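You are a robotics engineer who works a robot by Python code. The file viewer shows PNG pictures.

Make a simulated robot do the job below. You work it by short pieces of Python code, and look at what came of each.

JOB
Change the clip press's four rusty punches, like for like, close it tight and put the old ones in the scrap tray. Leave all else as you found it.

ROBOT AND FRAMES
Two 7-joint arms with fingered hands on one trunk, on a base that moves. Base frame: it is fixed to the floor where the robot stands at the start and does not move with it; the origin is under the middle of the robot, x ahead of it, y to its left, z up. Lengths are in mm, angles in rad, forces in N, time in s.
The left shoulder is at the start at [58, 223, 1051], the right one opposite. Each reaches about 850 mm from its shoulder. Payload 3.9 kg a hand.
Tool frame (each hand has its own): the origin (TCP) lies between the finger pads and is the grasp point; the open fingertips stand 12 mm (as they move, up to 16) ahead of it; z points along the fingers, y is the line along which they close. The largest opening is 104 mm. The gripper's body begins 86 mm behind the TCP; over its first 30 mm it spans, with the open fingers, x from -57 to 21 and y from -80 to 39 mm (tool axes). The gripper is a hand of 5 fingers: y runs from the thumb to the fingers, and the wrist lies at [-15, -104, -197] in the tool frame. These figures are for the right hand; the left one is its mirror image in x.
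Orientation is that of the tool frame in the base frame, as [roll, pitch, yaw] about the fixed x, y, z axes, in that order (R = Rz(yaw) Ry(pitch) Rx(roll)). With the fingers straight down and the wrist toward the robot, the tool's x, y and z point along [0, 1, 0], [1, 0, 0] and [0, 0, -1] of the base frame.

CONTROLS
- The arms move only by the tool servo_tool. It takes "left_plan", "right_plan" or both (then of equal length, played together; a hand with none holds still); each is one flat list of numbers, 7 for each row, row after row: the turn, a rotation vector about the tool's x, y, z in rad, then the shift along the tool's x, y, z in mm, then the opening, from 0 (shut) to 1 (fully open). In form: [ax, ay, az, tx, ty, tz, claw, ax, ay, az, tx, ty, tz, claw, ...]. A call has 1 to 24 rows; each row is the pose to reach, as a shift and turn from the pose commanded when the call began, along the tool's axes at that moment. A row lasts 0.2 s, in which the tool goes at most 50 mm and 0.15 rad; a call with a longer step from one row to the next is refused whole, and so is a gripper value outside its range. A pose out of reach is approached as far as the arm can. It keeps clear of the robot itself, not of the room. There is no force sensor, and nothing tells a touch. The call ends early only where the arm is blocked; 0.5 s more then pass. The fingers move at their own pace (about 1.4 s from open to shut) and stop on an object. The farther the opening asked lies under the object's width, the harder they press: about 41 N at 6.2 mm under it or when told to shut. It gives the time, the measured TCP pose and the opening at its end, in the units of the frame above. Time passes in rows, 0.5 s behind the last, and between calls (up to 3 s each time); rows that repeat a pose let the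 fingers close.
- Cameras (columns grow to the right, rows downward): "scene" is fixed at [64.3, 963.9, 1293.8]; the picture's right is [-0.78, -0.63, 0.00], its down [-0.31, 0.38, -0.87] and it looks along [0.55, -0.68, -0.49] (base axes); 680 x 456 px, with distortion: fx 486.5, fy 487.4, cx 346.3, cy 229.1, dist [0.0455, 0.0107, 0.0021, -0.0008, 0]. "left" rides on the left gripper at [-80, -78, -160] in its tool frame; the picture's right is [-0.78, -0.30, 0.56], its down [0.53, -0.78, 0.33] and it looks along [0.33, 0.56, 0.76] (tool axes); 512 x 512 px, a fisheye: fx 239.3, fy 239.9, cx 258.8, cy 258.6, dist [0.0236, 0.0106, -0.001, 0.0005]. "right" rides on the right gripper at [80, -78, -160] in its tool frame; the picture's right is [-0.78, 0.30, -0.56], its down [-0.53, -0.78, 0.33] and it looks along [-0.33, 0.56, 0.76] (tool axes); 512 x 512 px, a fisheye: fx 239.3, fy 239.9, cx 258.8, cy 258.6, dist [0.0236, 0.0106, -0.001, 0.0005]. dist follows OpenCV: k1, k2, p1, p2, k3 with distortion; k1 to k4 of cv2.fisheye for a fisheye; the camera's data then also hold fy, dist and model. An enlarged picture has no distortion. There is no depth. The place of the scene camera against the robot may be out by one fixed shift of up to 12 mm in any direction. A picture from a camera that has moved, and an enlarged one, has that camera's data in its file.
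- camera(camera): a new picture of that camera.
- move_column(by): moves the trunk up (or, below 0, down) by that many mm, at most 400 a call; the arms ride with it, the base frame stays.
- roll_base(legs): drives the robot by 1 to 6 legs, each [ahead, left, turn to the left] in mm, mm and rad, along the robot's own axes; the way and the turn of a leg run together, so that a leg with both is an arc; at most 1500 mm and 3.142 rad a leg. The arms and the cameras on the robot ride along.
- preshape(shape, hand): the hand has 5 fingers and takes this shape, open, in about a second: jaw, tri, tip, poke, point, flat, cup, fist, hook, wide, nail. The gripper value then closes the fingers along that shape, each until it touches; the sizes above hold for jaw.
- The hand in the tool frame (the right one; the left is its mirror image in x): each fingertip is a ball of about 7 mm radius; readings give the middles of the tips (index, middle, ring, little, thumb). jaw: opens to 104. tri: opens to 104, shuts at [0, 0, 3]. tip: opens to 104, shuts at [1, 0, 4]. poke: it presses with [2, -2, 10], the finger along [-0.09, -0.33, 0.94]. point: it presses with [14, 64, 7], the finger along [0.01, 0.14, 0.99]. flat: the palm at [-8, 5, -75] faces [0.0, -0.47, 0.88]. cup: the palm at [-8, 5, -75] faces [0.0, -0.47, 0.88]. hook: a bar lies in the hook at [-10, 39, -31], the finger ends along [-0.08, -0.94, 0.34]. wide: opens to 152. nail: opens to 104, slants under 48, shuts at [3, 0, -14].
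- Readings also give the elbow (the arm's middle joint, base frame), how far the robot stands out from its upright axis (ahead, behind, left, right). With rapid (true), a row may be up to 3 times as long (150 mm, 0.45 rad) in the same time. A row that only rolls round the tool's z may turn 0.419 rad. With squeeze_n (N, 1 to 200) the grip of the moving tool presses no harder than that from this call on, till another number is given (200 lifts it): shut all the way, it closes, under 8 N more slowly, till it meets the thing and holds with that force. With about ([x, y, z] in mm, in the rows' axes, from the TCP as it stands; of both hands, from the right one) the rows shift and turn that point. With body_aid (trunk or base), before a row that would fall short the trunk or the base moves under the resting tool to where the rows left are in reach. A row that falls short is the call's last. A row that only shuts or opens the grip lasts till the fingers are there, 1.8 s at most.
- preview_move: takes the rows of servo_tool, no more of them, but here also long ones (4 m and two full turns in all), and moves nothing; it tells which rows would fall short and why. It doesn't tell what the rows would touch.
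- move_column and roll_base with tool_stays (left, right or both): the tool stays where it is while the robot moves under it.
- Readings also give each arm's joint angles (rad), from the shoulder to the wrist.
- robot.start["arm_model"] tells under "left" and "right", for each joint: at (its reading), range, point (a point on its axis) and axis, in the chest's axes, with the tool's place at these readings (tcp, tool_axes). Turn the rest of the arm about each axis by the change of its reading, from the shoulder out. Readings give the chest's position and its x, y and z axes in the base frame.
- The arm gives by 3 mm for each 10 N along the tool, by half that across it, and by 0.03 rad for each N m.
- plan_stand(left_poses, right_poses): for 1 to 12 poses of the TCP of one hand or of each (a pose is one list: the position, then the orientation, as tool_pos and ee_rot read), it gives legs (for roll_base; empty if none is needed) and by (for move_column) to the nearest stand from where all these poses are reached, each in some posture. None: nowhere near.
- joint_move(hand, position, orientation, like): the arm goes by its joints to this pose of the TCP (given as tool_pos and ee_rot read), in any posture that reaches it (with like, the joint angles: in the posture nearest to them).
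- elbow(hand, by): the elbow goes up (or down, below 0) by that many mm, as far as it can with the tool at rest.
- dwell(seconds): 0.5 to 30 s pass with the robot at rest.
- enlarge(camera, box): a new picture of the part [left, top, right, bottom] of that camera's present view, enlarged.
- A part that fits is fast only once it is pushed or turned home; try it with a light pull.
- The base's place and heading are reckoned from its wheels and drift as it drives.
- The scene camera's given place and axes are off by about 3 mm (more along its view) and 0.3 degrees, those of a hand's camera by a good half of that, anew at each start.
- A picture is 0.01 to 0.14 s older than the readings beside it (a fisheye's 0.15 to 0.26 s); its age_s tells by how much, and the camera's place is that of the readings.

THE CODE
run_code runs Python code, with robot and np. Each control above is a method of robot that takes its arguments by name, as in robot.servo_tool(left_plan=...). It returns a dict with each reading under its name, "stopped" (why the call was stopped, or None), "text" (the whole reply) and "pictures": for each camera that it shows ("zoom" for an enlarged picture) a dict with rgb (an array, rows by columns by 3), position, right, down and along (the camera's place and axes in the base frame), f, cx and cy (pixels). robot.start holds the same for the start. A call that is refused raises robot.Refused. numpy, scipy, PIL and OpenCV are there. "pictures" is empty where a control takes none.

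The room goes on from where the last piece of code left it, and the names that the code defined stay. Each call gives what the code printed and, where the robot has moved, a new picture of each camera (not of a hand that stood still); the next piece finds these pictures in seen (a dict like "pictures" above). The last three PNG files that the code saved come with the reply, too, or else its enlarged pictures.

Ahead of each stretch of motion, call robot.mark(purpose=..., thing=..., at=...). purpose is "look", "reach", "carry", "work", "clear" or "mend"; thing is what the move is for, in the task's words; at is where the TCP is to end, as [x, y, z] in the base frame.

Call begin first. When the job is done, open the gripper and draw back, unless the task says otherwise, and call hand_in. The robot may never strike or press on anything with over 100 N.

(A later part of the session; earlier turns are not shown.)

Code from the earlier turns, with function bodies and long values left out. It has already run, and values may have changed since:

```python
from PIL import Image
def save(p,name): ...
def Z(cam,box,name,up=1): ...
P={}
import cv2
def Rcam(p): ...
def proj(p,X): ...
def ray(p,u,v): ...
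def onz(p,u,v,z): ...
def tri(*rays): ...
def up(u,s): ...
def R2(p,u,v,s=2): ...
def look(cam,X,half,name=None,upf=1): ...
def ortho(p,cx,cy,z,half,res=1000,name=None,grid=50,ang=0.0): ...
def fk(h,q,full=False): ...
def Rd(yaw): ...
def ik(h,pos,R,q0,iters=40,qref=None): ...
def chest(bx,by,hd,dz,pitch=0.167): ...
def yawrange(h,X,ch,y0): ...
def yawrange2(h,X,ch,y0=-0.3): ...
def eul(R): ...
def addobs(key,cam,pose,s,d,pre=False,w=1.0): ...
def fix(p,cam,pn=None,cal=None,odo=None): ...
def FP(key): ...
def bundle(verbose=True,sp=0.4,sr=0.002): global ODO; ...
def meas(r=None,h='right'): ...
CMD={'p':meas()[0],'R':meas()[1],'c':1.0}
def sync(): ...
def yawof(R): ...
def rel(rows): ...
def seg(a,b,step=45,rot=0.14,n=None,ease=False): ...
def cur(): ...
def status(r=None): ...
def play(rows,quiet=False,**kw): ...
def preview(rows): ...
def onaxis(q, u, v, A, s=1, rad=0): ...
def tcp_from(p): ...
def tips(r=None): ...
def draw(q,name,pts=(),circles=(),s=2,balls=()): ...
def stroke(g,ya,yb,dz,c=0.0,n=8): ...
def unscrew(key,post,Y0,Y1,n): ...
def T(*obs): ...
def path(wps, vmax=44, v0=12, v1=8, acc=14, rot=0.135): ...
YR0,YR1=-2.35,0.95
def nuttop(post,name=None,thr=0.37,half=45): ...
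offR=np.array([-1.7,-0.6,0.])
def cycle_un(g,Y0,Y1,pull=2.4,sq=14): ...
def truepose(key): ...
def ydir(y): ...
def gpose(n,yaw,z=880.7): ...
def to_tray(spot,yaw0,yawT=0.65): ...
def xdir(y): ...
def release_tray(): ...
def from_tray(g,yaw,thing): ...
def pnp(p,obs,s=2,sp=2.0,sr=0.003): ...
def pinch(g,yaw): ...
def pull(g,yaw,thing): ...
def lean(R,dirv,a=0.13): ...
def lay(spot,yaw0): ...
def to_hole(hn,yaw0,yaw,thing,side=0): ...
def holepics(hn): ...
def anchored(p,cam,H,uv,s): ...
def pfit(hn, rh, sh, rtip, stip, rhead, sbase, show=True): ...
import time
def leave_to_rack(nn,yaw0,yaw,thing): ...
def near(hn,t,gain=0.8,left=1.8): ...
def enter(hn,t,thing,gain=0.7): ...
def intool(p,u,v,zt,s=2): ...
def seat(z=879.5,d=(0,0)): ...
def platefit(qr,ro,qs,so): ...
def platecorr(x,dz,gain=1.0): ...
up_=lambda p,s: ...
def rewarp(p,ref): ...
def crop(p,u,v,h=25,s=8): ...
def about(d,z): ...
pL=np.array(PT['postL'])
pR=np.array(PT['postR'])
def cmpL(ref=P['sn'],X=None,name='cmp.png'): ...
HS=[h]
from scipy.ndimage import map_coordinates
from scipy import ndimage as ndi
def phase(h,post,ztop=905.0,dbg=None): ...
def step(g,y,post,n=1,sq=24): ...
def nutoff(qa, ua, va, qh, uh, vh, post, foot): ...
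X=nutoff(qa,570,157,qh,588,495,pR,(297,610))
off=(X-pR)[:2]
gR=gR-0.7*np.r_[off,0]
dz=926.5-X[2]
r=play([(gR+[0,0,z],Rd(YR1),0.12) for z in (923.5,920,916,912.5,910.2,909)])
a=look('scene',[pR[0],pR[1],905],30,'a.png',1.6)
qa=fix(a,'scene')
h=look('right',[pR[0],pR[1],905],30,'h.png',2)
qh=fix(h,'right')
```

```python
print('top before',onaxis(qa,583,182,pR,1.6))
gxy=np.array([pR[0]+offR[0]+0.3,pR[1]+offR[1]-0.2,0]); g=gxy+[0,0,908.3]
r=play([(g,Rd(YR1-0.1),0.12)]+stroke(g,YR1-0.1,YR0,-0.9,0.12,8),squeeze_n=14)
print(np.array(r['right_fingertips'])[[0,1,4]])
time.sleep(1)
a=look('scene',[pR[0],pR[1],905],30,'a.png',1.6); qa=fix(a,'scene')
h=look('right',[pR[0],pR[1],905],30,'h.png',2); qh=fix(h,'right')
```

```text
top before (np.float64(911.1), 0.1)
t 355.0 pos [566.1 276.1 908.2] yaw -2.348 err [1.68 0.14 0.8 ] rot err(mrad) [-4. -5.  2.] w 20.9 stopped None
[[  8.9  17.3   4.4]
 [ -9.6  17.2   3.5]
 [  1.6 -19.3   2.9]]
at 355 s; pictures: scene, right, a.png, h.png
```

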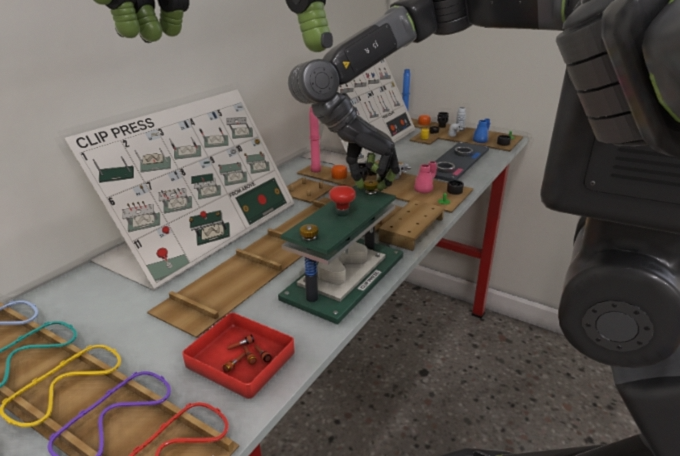

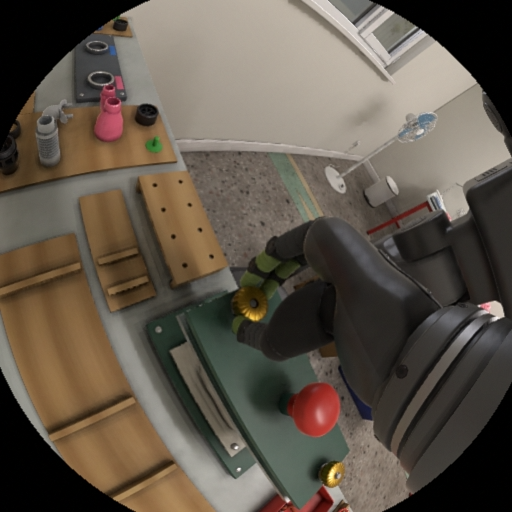

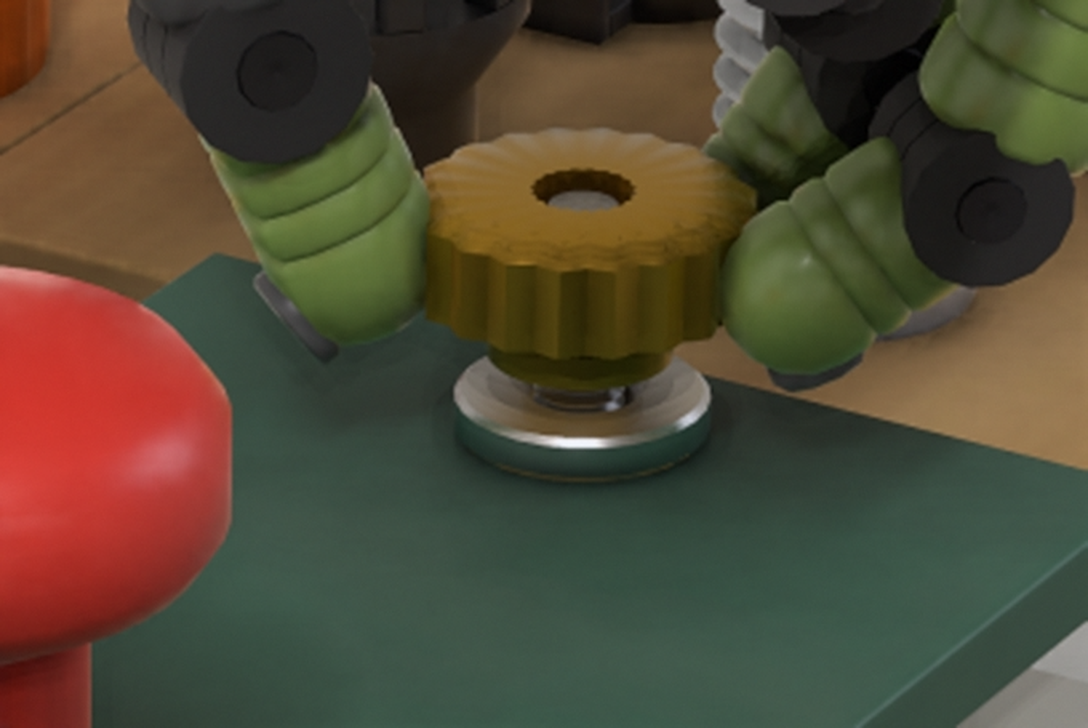

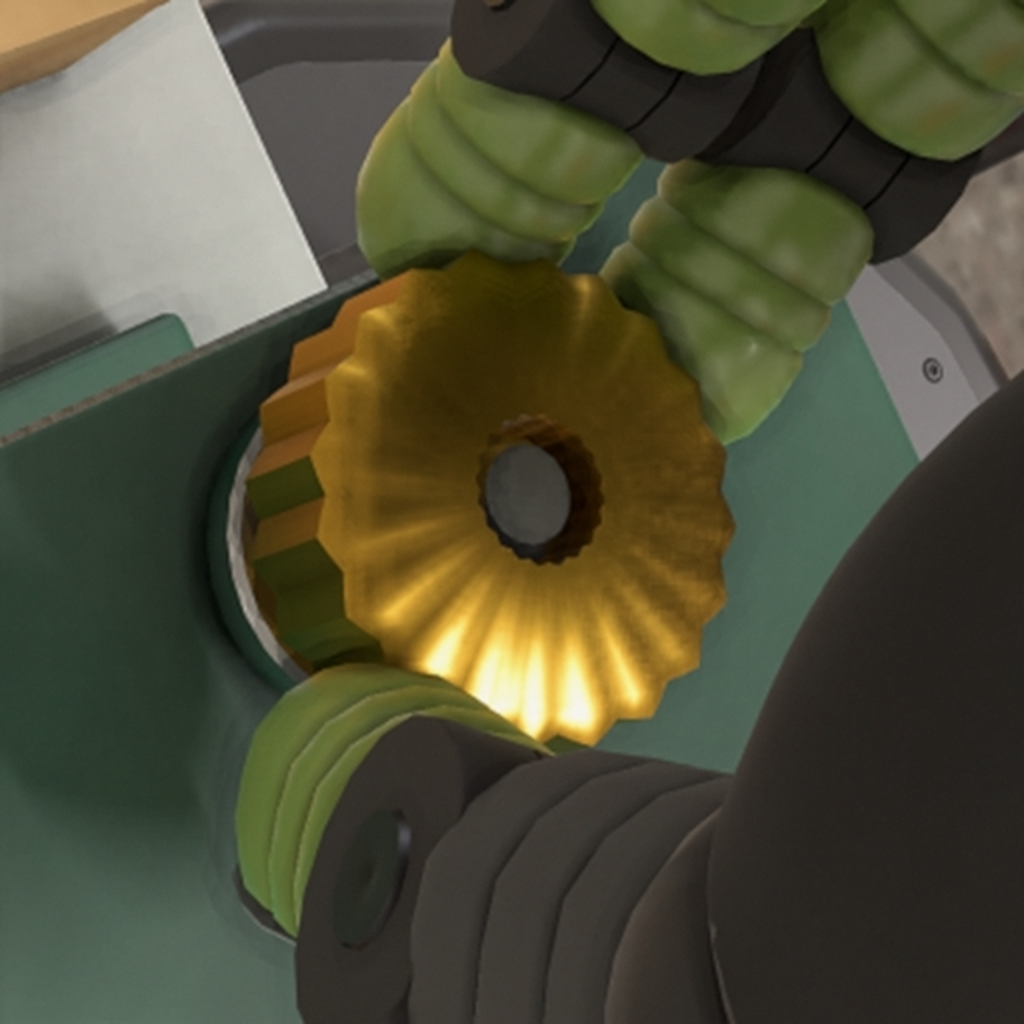

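```python
zt=910.45
for i in range(6):
    r=cycle_un(gxy+[0,0,zt-2.0],YR1,YR0,pull=-0.9,sq=14 if i<5 else 20); zt-=0.657
time.sleep(1)
def cmpR(name='cmp.png'):
    ref=P['sR_tight']; cw=rewarp(look('scene',[pR[0],pR[1],905],45),ref)
    q=fix(ref,'scene'); u,v=proj(q,[pR[0],pR[1],900])
    cr=lambda p:np.array(Image.fromarray(p['rgb'][int(v)-80:int(v)+100,int(u)-90:int(u)+90]).resize((720,720),Image.BICUBIC))
    Image.fromarray(np.hstack([cr(ref),cr(cw)])).save(name); return cw
cw=cmpR()
```

```text
t 361.2 pos [567.5 274.3 906.9] yaw -2.350 err [ 3.08 -1.66 -0.65] rot err(mrad) [-7. -5.  0.] w 19.8 stopped None
    [[8.4, 15.3, 4.7], [-8.8, 17.7, 3.5], [1.1, -19.5, 3.3]]
t 367.1 pos [568.3 275.9 905.4] yaw -2.354 err [ 3.88 -0.06 -1.49] rot err(mrad) [-5. -7. -4.] w 23.6 stopped None
    [[8.9, 18.0, 4.0], [-9.3, 19.1, 3.7], [1.7, -19.1, 2.5]]
t 373.2 pos [566.9 274.7 905.4] yaw -2.350 err [ 2.48 -1.26 -0.84] rot err(mrad) [-11.  -2.   0.] w 23.6 stopped None
    [[9.3, 18.3, 3.2], [-7.7, 18.8, 4.1], [1.4, -18.3, 3.4]]
t 379.2 pos [566.5 274.9 905.5] yaw -2.355 err [ 2.08 -1.06 -0.08] rot err(mrad) [-8. -5. -5.] w 24.6 stopped None
    [[9.3, 18.3, 3.2], [-8.7, 18.4, 2.7], [1.8, -19.4, 1.4]]
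t 385.1 pos [566.6 274.7 905. ] yaw -2.350 err [ 2.18 -1.26  0.08] rot err(mrad) [-7. -5.  0.] w 21.2 stopped None
    [[9.0, 17.7, 4.1], [-8.7, 18.4, 2.7], [2.0, -19.0, 2.9]]
t 391.2 pos [569.5 274.8 904.9] yaw -2.345 err [ 5.08 -1.16  0.64] rot err(mrad) [-12.  -7.   5.] w 21.6 stopped None
    [[8.5, 16.2, 5.0], [-9.6, 17.6, 2.7], [3.4, -18.8, 2.7]]
at 391 s; pictures: scene, right, cmp.png
```

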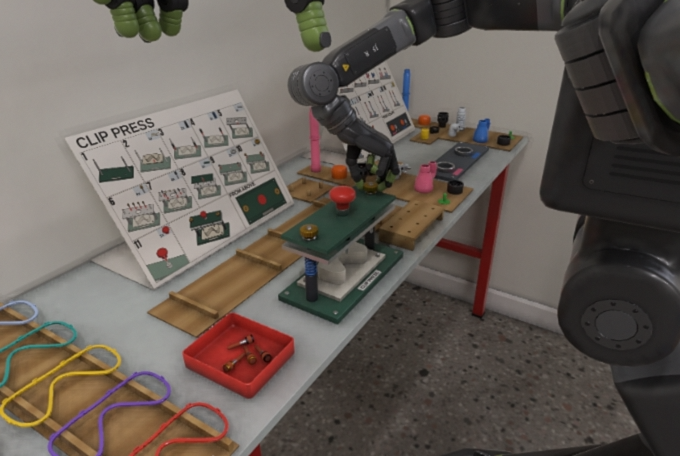

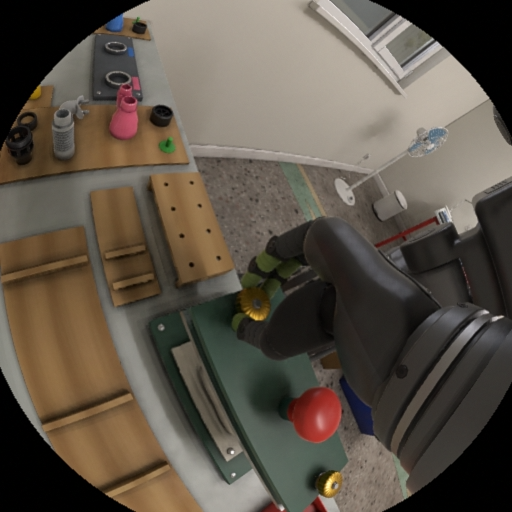

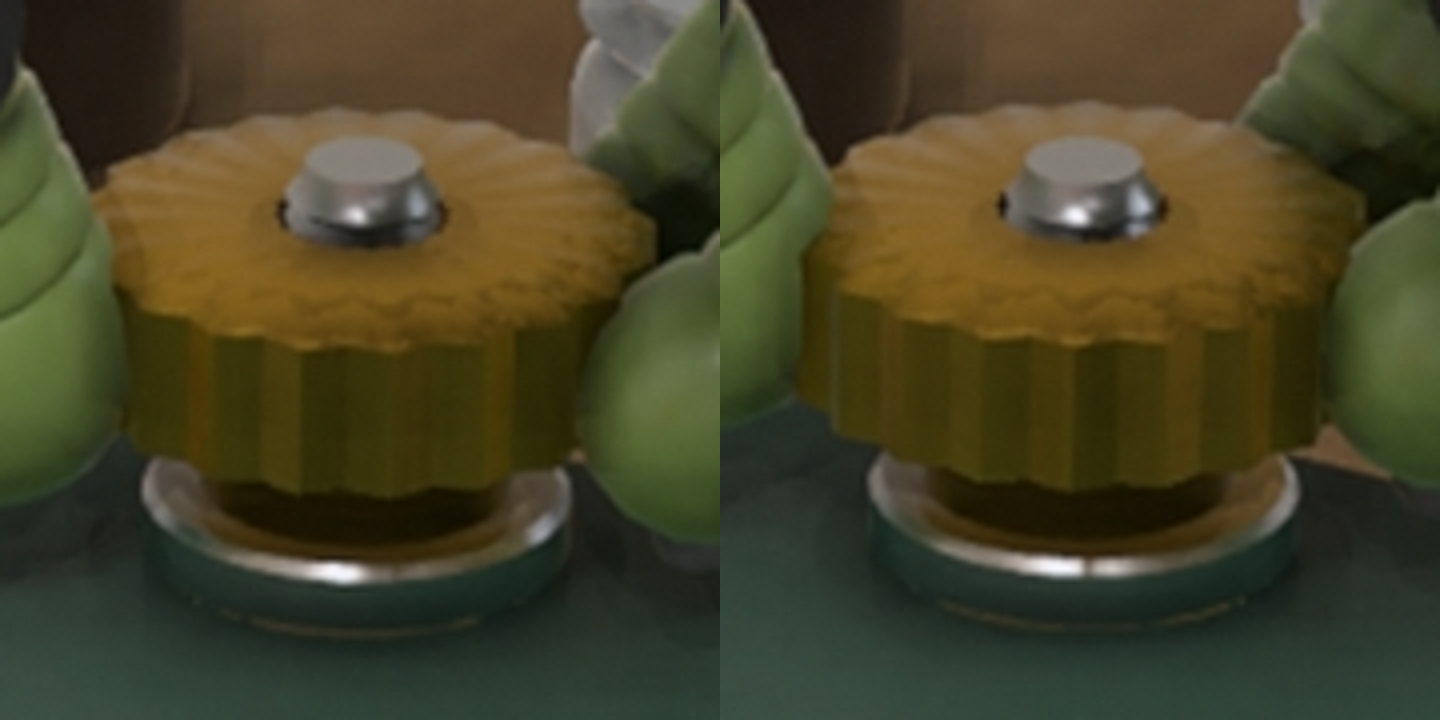

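```python
def phase2(h,post,ztop=905.0,dbg=None):
    q=fix(h,'right'); im=cv2.GaussianBlur(h['rgb'].astype(float),(0,0),0.8); S=im.sum(2)+1
    u0,v0=proj(q,[post[0],post[1],ztop+1]); vv,uu=np.mgrid[:S.shape[0],:S.shape[1]]
    m=((im[...,0]-im[...,2])/S<0.25)&(np.hypot(uu-u0,vv-v0)<66); m=ndi.binary_fill_holes(ndi.binary_closing(m,iterations=3)); L,n=ndi.label(m)
    k=1+np.argmax(ndi.sum(m,L,range(1,n+1))); cv,cu=ndi.center_of_mass(L==k); c=onz(q,cu,cv,ztop+0.3)
    F=np.dstack([im/S[...,None]*3,np.log(S)[...,None]*0.3])
    tp,R=tcp_from(h); ax=np.arctan2(R[1,0],R[0,0])
    T=ax+np.pi+np.linspace(-0.55,0.71,160)*(1 if np.cross(R[:,0],-R[:,1])[2]<0 else -1); rr=np.linspace(12,17.5,111)
    X=c[:2][None,None]+rr[None,:,None]*np.stack([np.cos(T),np.sin(T)],1)[:,None]
    uv=proj(q,np.c_[X.reshape(-1,2),np.full(X.size//2,ztop-1.0)])
    G=np.stack([map_coordinates(F[...,i],[uv[:,1],uv[:,0]],order=1).reshape(len(T),len(rr)) for i in range(4)],-1)
    D=np.linalg.norm(np.gradient(G,axis=1),axis=2); D/=D.max(1,keepdims=True)
    best=(-1,)
    for ph in np.arange(0,np.pi/10,0.004):
        z=np.abs(((T-ph)/(np.pi/10))%1-0.5)*2-0.5
        for r0 in np.arange(14.0,15.4,0.05):
            for sl in np.arange(-0.9,0.91,0.15):
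                s=D[np.arange(len(T)),np.clip(np.round((r0+0.95*z+sl*(T-T.mean())-12)/0.05).astype(int),0,110)].mean()
                if s>best[0]: best=(s,ph,r0,sl)
    return dict(world=round(best[1],3),score=round(best[0],2),r=round(best[2],2),c=c.round(1).tolist())
print([ (phase(x,pL)['world'],phase2(x,pL)['world']) for x in HS[:3]])
def step(g,y,post,n=1,sq=24):
    y0=yawof(CMD['R']); y0+=2*np.pi*np.round((y-y0)/(2*np.pi))
    r=play([(g,Rd(y0+(y-y0)*t),0.12) for t in np.arange(1,n+1)/n],squeeze_n=sq); time.sleep(0.6)
    h=look('right',[post[0],post[1],903],30,'h.png',2); HS.append(h)
    print('  ',np.array(r['right_fingertips'])[[0,1,4]].tolist(),phase2(h,post)); return h
g=gxy+[0,0,903.9]; pc=CMD['p'].copy()
rows=[(pc,Rd(YR0),0.40)]+stroke(pc,YR0,YR1,g[2]-pc[2],0.40,8)+[(g,Rd(YR1),0.12)]
r=play(rows,squeeze_n=24); time.sleep(0.5)
h=look('right',[pR[0],pR[1],903],30,'h0.png',2); ph0=phase2(h,pR); print(np.array(r['right_fingertips'])[[0,1,4]].tolist(),ph0)
gT=g-[0,0,0.3]
h=step(gT,YR1-1.4,pR,n=4); print('if following',round((ph0['world']-1.4)%(np.pi/10),3))
cw=cmpR()
```

```text
[(0.019, np.float64(0.02)), (0.13, np.float64(0.132)), (0.048, np.float64(0.048))]
t 395.7 pos [564.5 277.  902.7] yaw 0.955 err [ 0.08  1.04 -1.2 ] rot err(mrad) [ 2. -2.  5.] w 21.6 stopped None
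[[8.4, 15.5, 3.1], [-8.7, 18.2, 3.1], [-0.3, -18.8, 2.7]] {'world': np.float64(0.28), 'score': np.float64(0.93), 'r': np.float64(14.95), 'c': [566.7, 276.0, 905.3]}
t 397.3 pos [566.5 279.1 902.7] yaw -0.448 err [ 2.08  3.14 -0.9 ] rot err(mrad) [ 5. -9.  2.] w 21.6 stopped None
   [[8.6, 16.2, 3.0], [-9.6, 20.0, 4.5], [0.6, -16.8, 1.8]] {'world': np.float64(0.248), 'score': np.float64(0.72), 'r': np.float64(14.5), 'c': [566.3, 275.8, 905.3]}
if following 0.137
at 397 s; pictures: scene, right, h0.png, h.png, cmp.png
```

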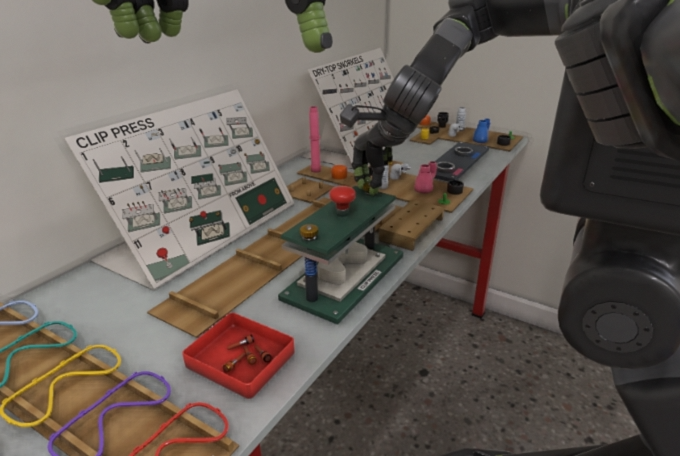

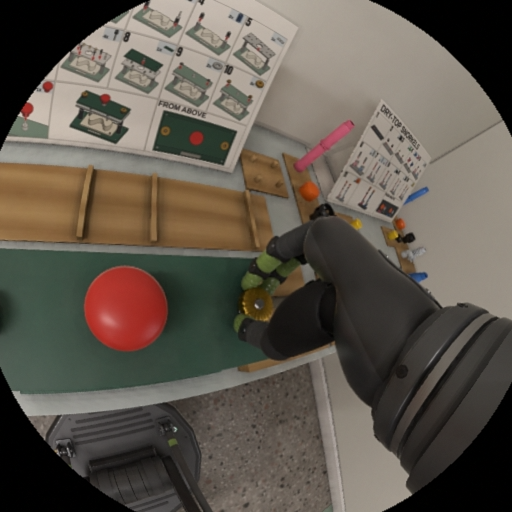

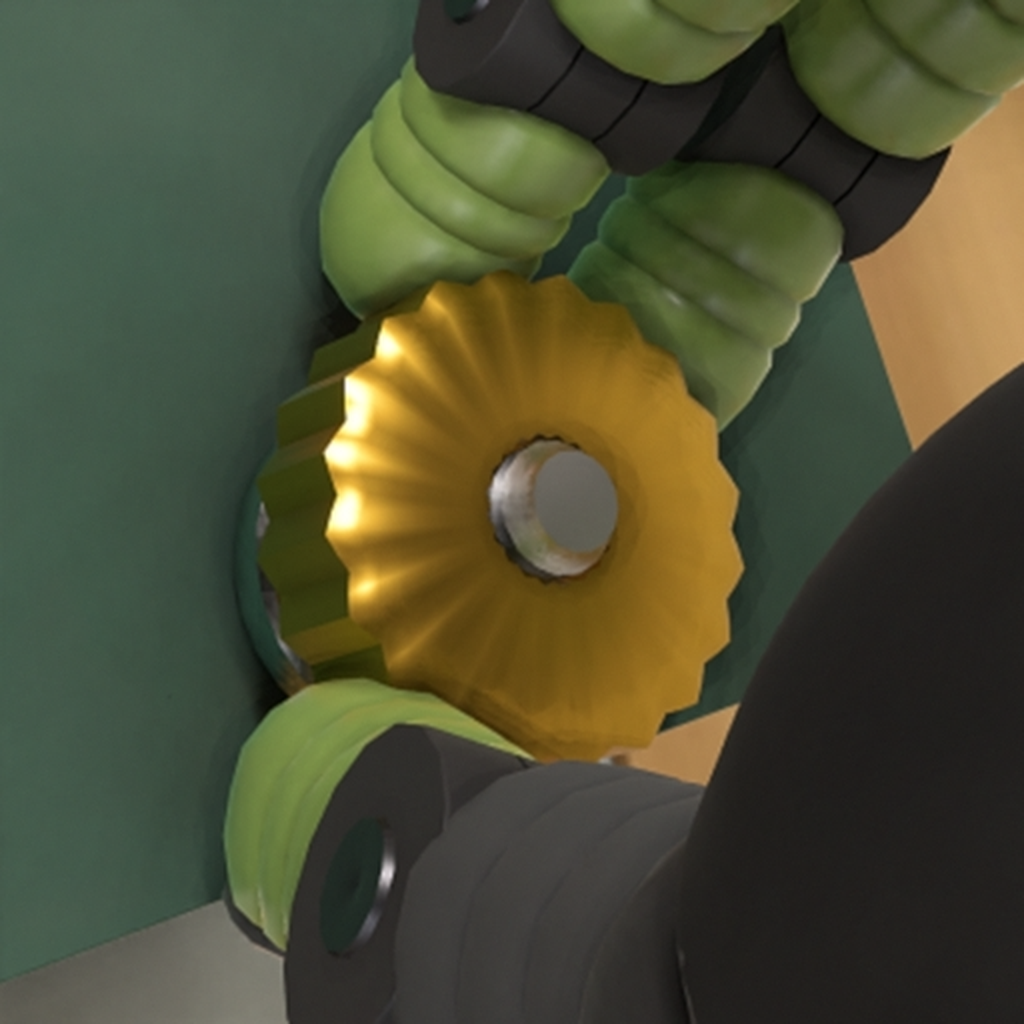

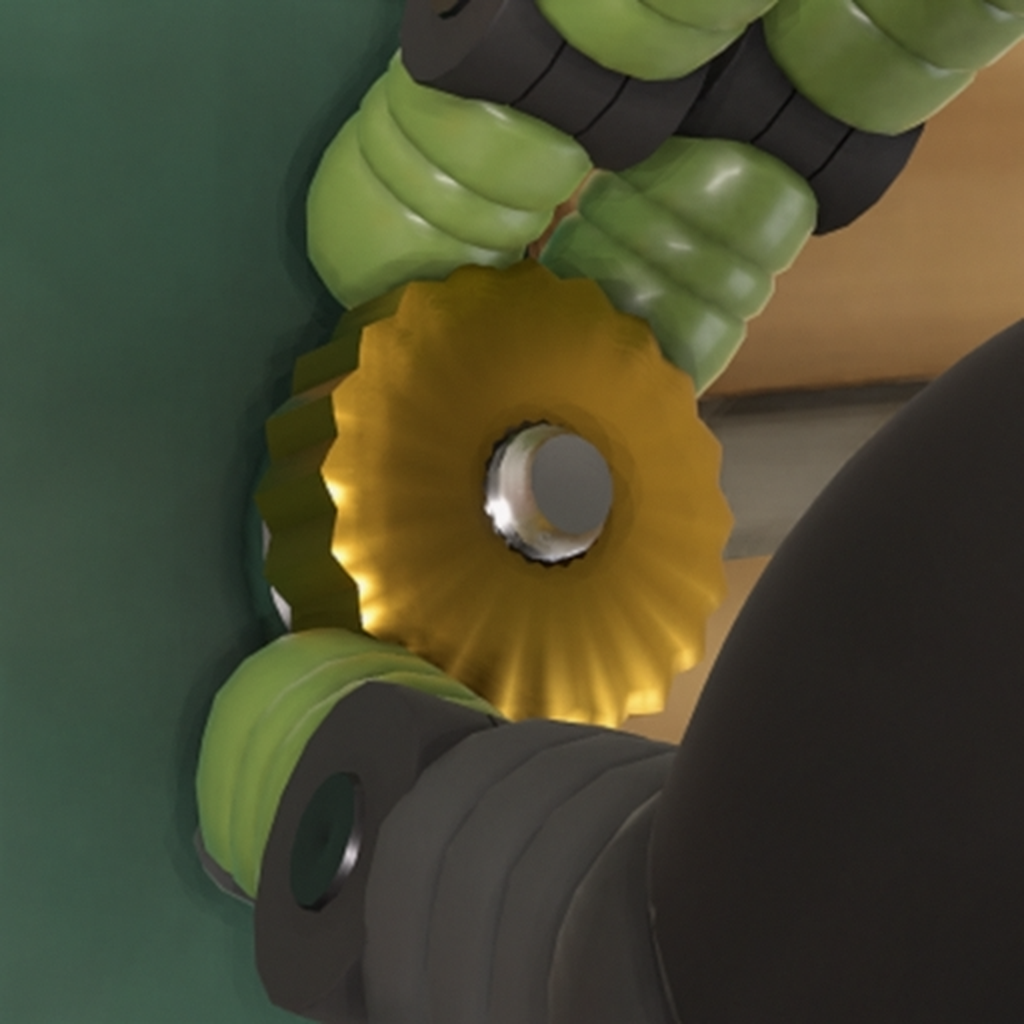

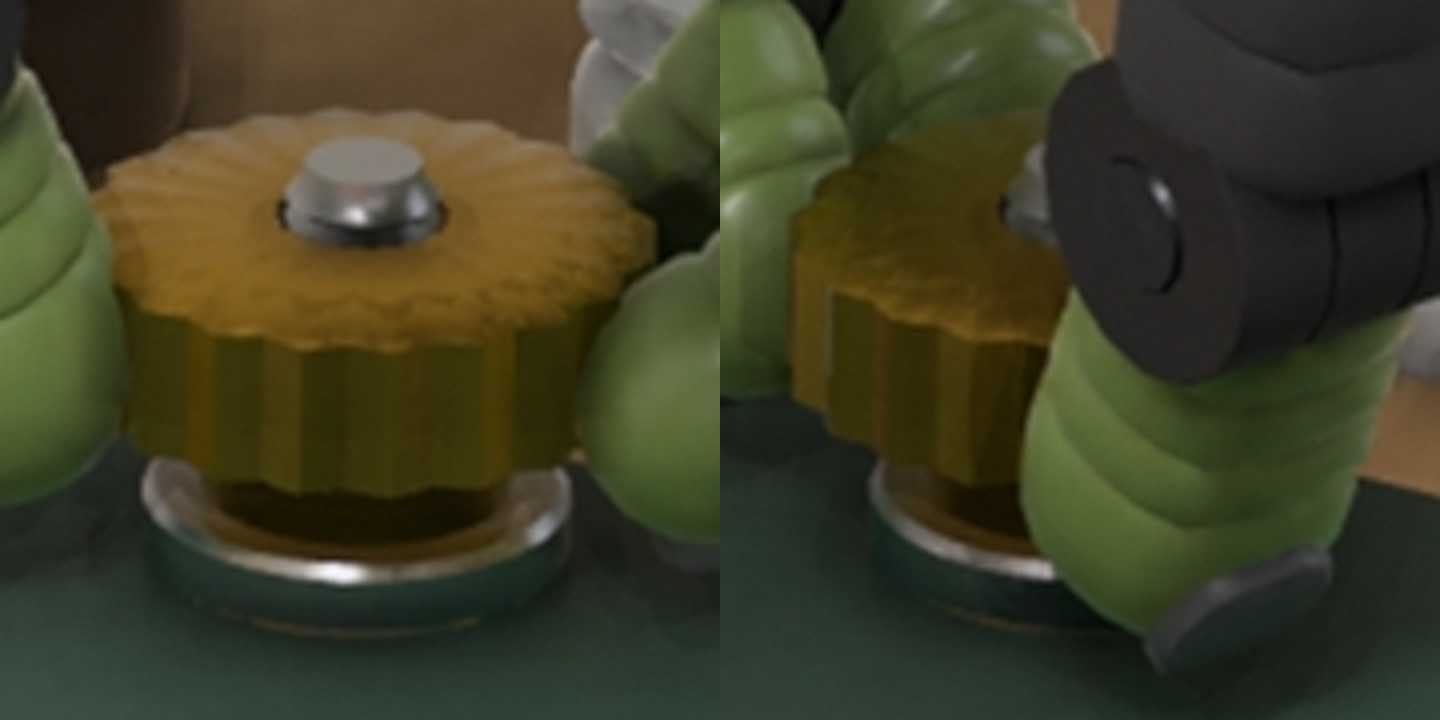

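```python
cw_prev=cw
gT=gT+[-0.8,-1.0,0]
r=play([(gT,Rd(YR1-1.48),0.12)],quiet=True,squeeze_n=24)
h=step(gT,YR1-1.6,pR,n=1); print('if following',round((0.248-0.2)%(np.pi/10),3))
cw=cmpR()
```

```text
t 398.5 pos [566.9 279.1 902.5] yaw -0.650 err [ 3.28  4.14 -1.1 ] rot err(mrad) [  0. -10.   0.] w 21.3 stopped None
   [[9.3, 17.1, 3.4], [-9.0, 18.6, 2.8], [0.7, -17.2, 2.0]] {'world': np.float64(0.032), 'score': np.float64(0.59), 'r': np.float64(14.55), 'c': [566.8, 277.3, 905.3]}
if following 0.048
at 399 s; pictures: scene, right, h.png, cmp.png
```

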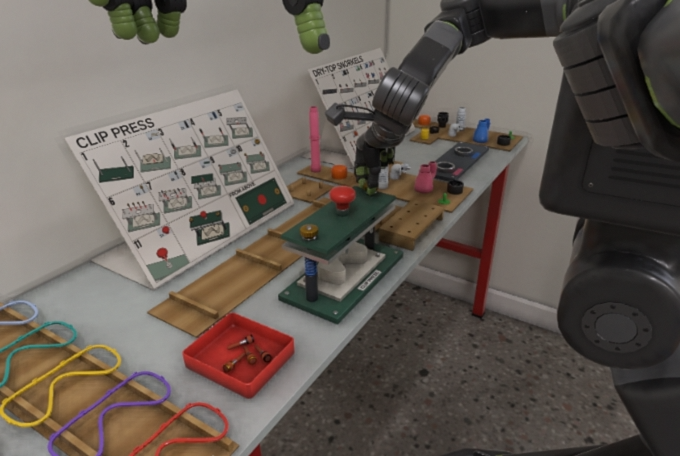

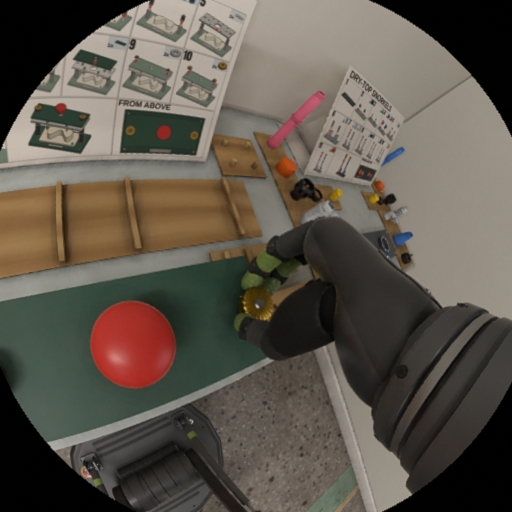

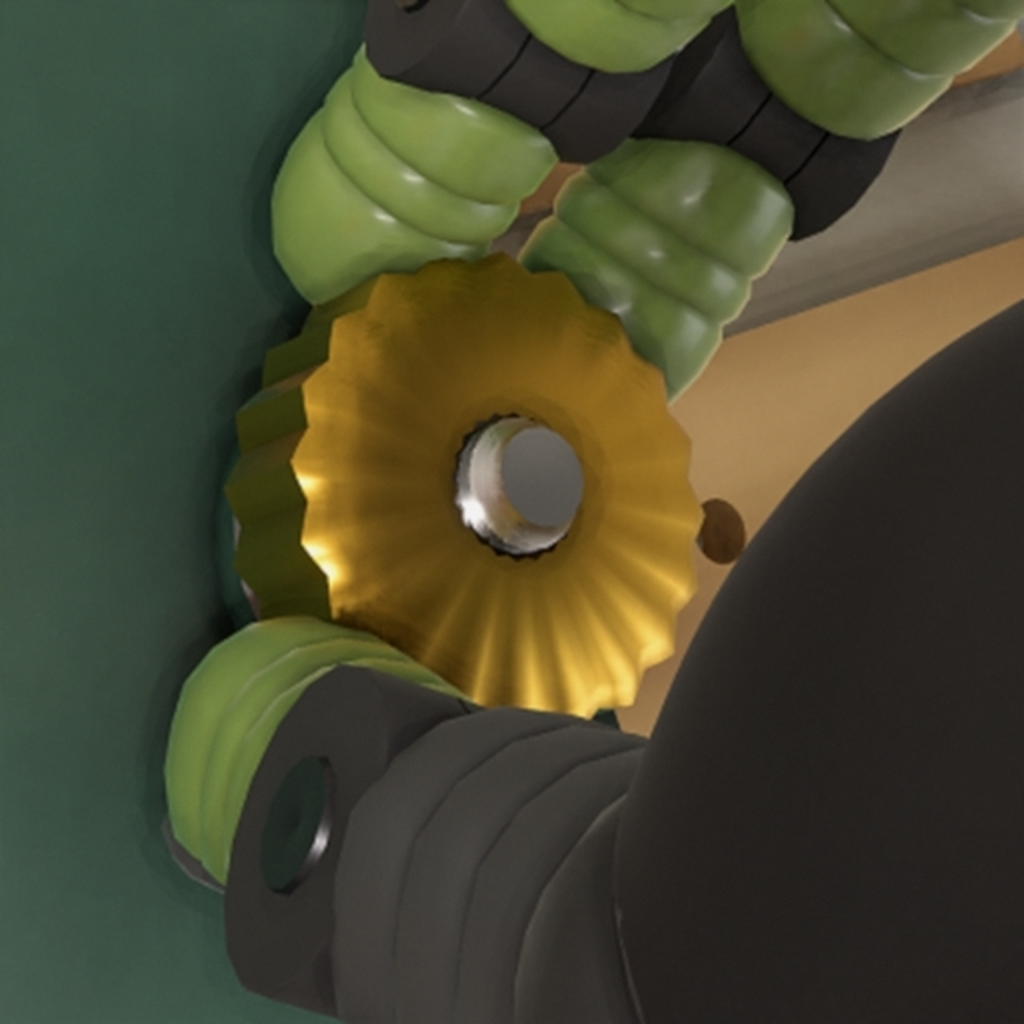

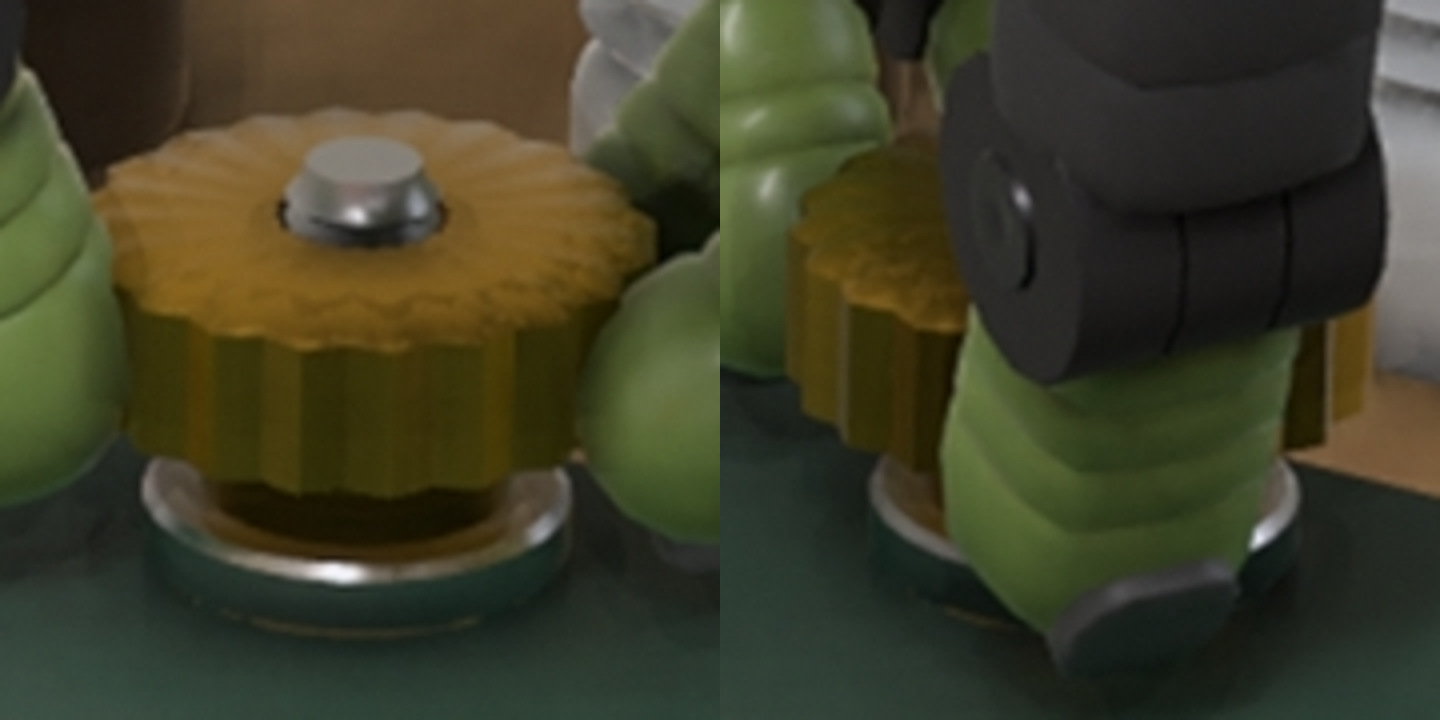

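```python
h=step(gT,YR1-2.0,pR,n=2); print('if following',round((0.032-0.4)%(np.pi/10),3))
cw=cmpR()
```

```text
t 399.4 pos [568.7 279.6 902.1] yaw -1.041 err [ 5.08  4.64 -1.5 ] rot err(mrad) [ 0. -8.  9.] w 21.3 stopped None
   [[9.3, 17.1, 3.4], [-9.0, 18.6, 2.8], [0.7, -17.2, 2.0]] {'world': np.float64(0.288), 'score': np.float64(0.81), 'r': np.float64(14.55), 'c': [565.6, 276.7, 905.3]}
if following 0.26
at 399 s; pictures: scene, right, h.png, cmp.png
```

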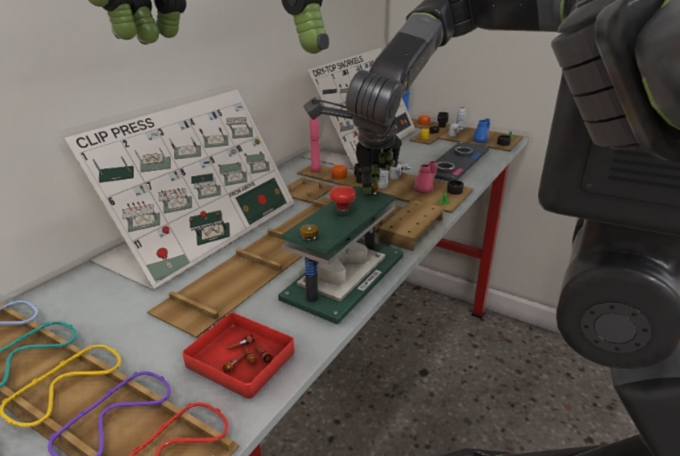

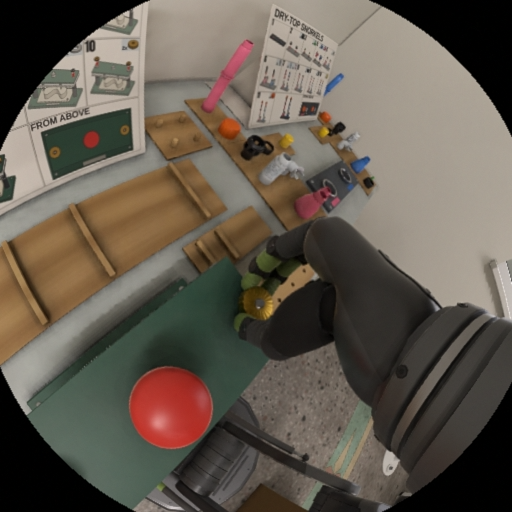

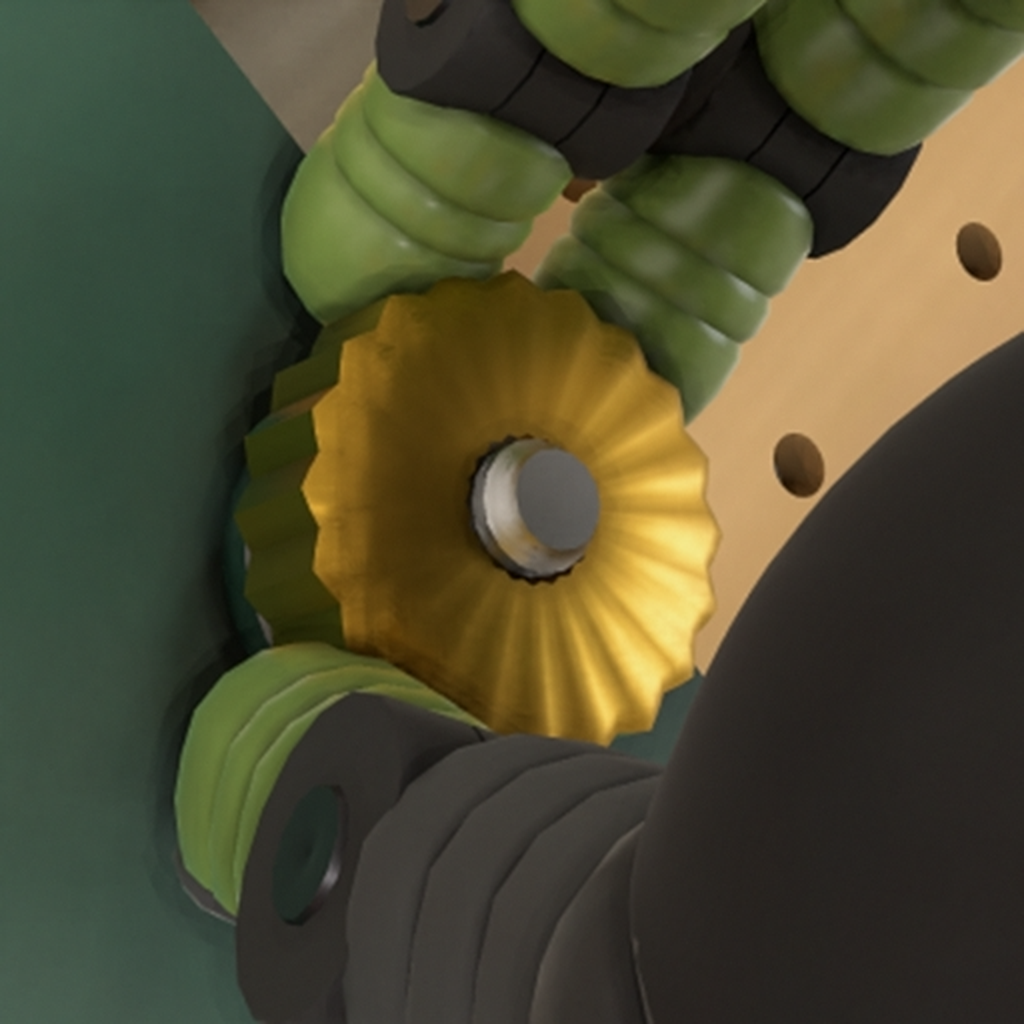

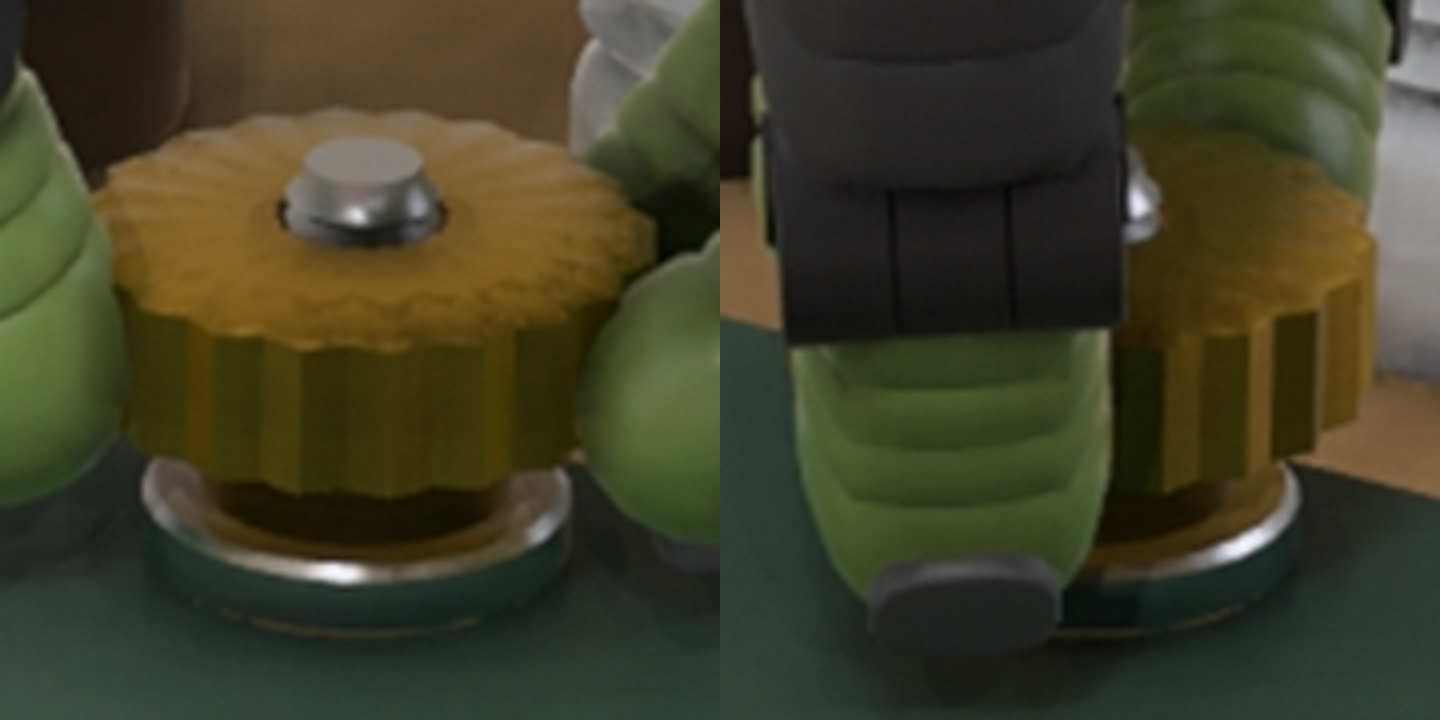

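```python
print('nut in tool',intool(h,533,510,-1.5))
gT=gT+[2.0,1.6,0]
r=play([(gT,Rd(YR1-2.1),0.12)],quiet=True,squeeze_n=24)
h=step(gT,YR1-2.25,pR,n=1); print('if following',round((0.288-0.25)%(np.pi/10),3))
cw=cmpR()
```

```text
nut in tool [-3.82  1.43 -1.5 ]
t 400.7 pos [570.4 278.6 902.1] yaw -1.296 err [ 4.78  2.04 -1.5 ] rot err(mrad) [-4. -6.  4.] w 21.4 stopped None
   [[8.8, 14.8, 2.4], [-8.1, 21.0, 3.6], [-3.2, -17.3, 2.5]] {'world': np.float64(0.188), 'score': np.float64(0.96), 'r': np.float64(14.45), 'c': [566.2, 276.8, 905.3]}
if following 0.038
at 401 s; pictures: scene, right, h.png, cmp.png
```

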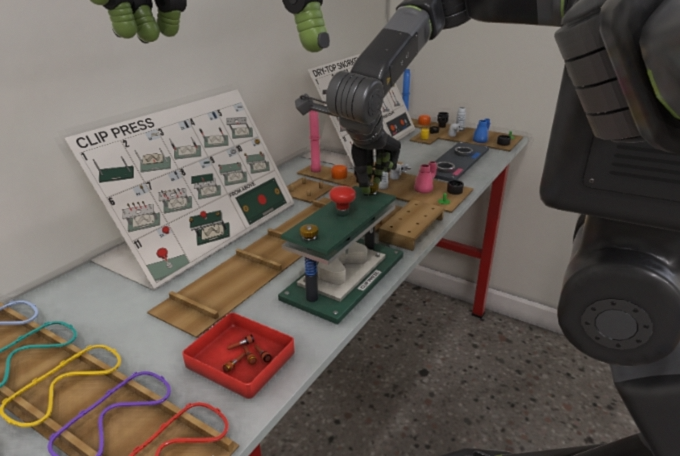

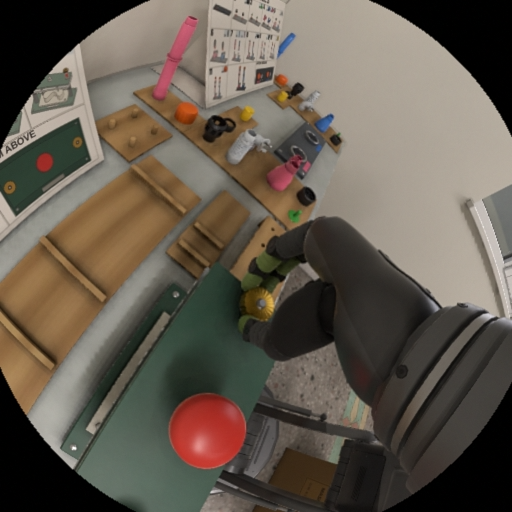

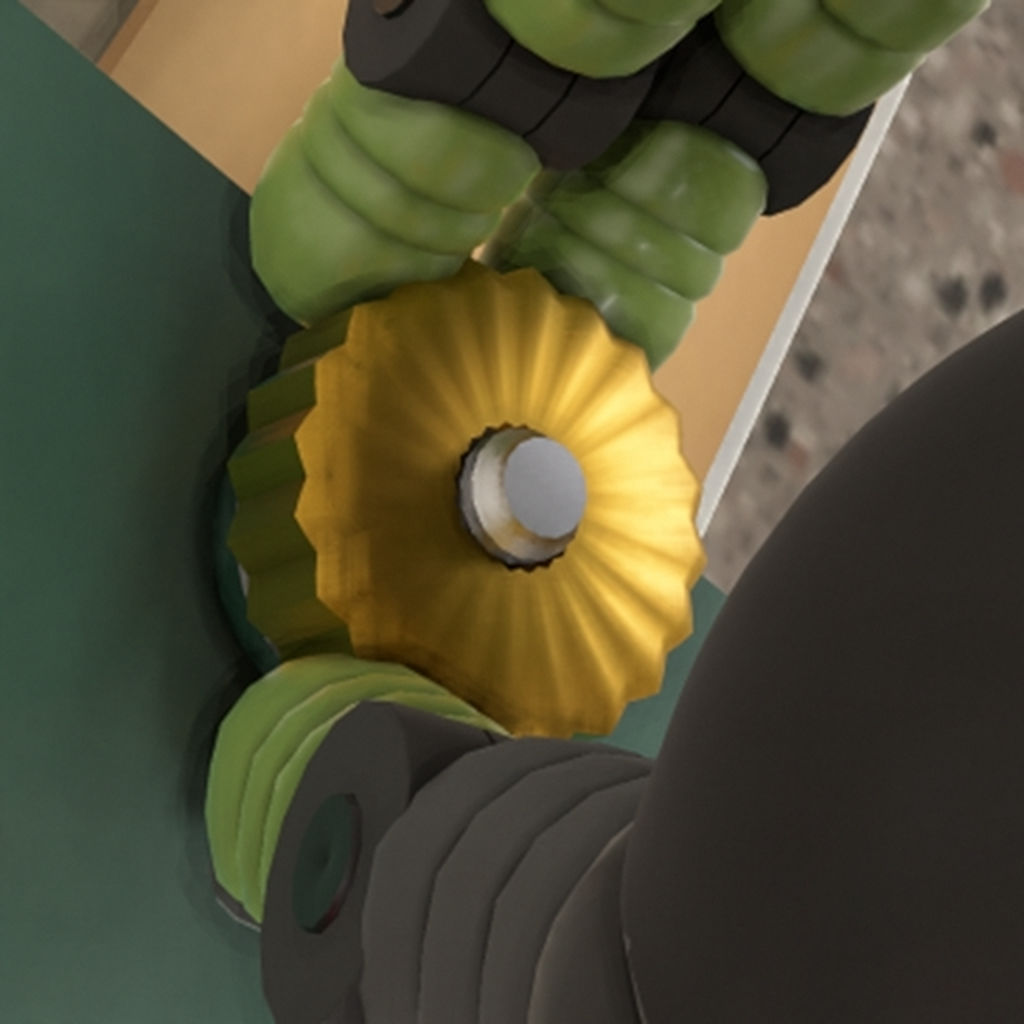

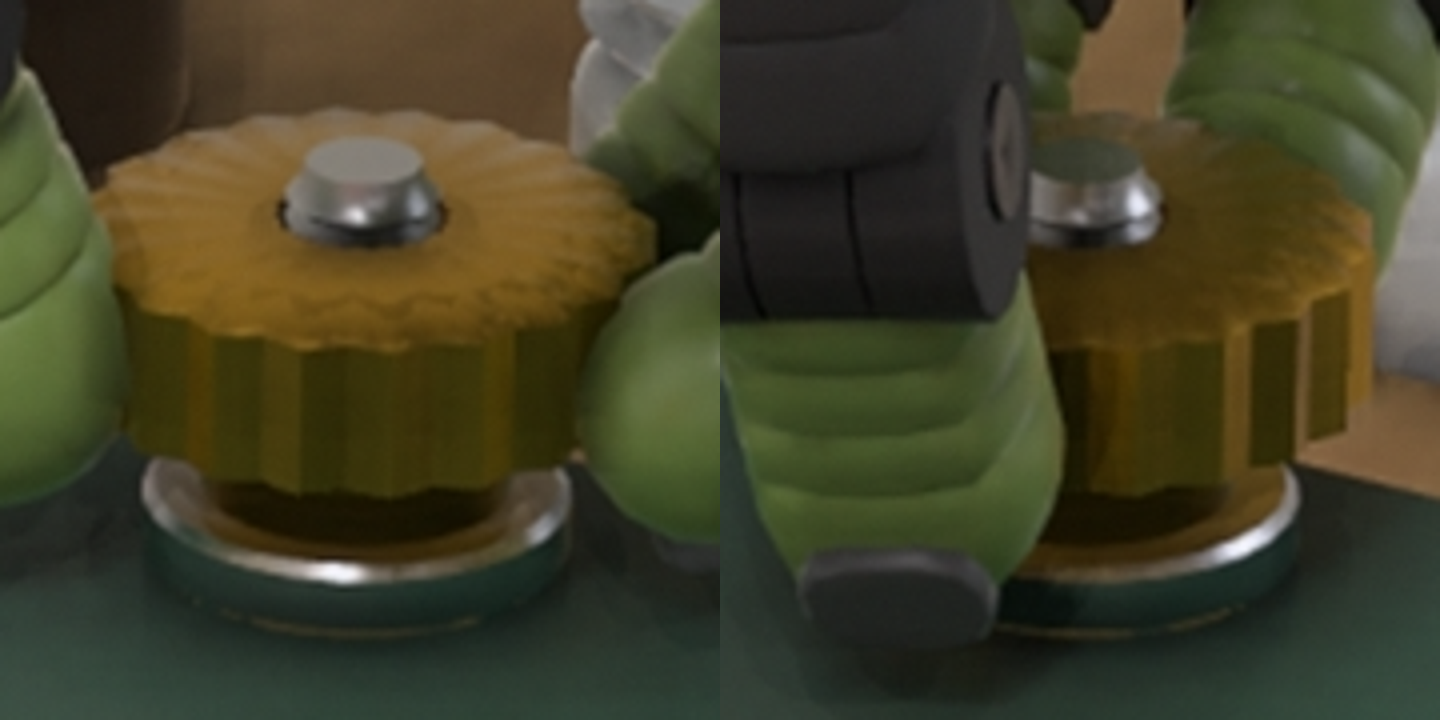

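```python
pc=CMD['p'].copy(); yc=YR1-2.25; g=gxy+[-0.5,0,903.8]
r=play([(pc,Rd(yc),0.40),(g,Rd(yc+0.1),0.40),(g,Rd(yc+0.4),0.40),(g,Rd(yc+0.4),0.12)],squeeze_n=25); time.sleep(0.5)
h=look('right',[pR[0],pR[1],903],30,'h0.png',2); ph0=phase2(h,pR); print(np.array(r['right_fingertips'])[[0,1,4]].tolist(),ph0)
gT=g.copy()
h=step(gT,yc+0.15,pR,n=2,sq=25); print('if following',round((ph0['world']-0.25)%(np.pi/10),3))
```

```text
t 403.9 pos [565.5 276.3 902.7] yaw -0.895 err [ 1.58  0.34 -1.1 ] rot err(mrad) [-1. -7.  5.] w 22.2 stopped None
[[8.5, 18.7, 3.6], [-10.3, 18.5, 3.1], [-1.1, -17.4, 1.4]] {'world': np.float64(0.204), 'score': np.float64(0.95), 'r': np.float64(14.6), 'c': [565.2, 275.1, 905.3]}
t 404.7 pos [566.6 277.7 903.2] yaw -1.138 err [ 2.68  1.74 -0.6 ] rot err(mrad) [-0. -8. 12.] w 21.3 stopped None
   [[10.1, 18.0, 3.0], [-10.3, 18.8, 3.7], [-3.0, -16.9, 2.6]] {'world': np.float64(0.068), 'score': np.float64(0.95), 'r': np.float64(14.65), 'c': [564.9, 274.9, 905.3]}
if following 0.268
at 405 s; pictures: scene, right, h0.png, h.png
```

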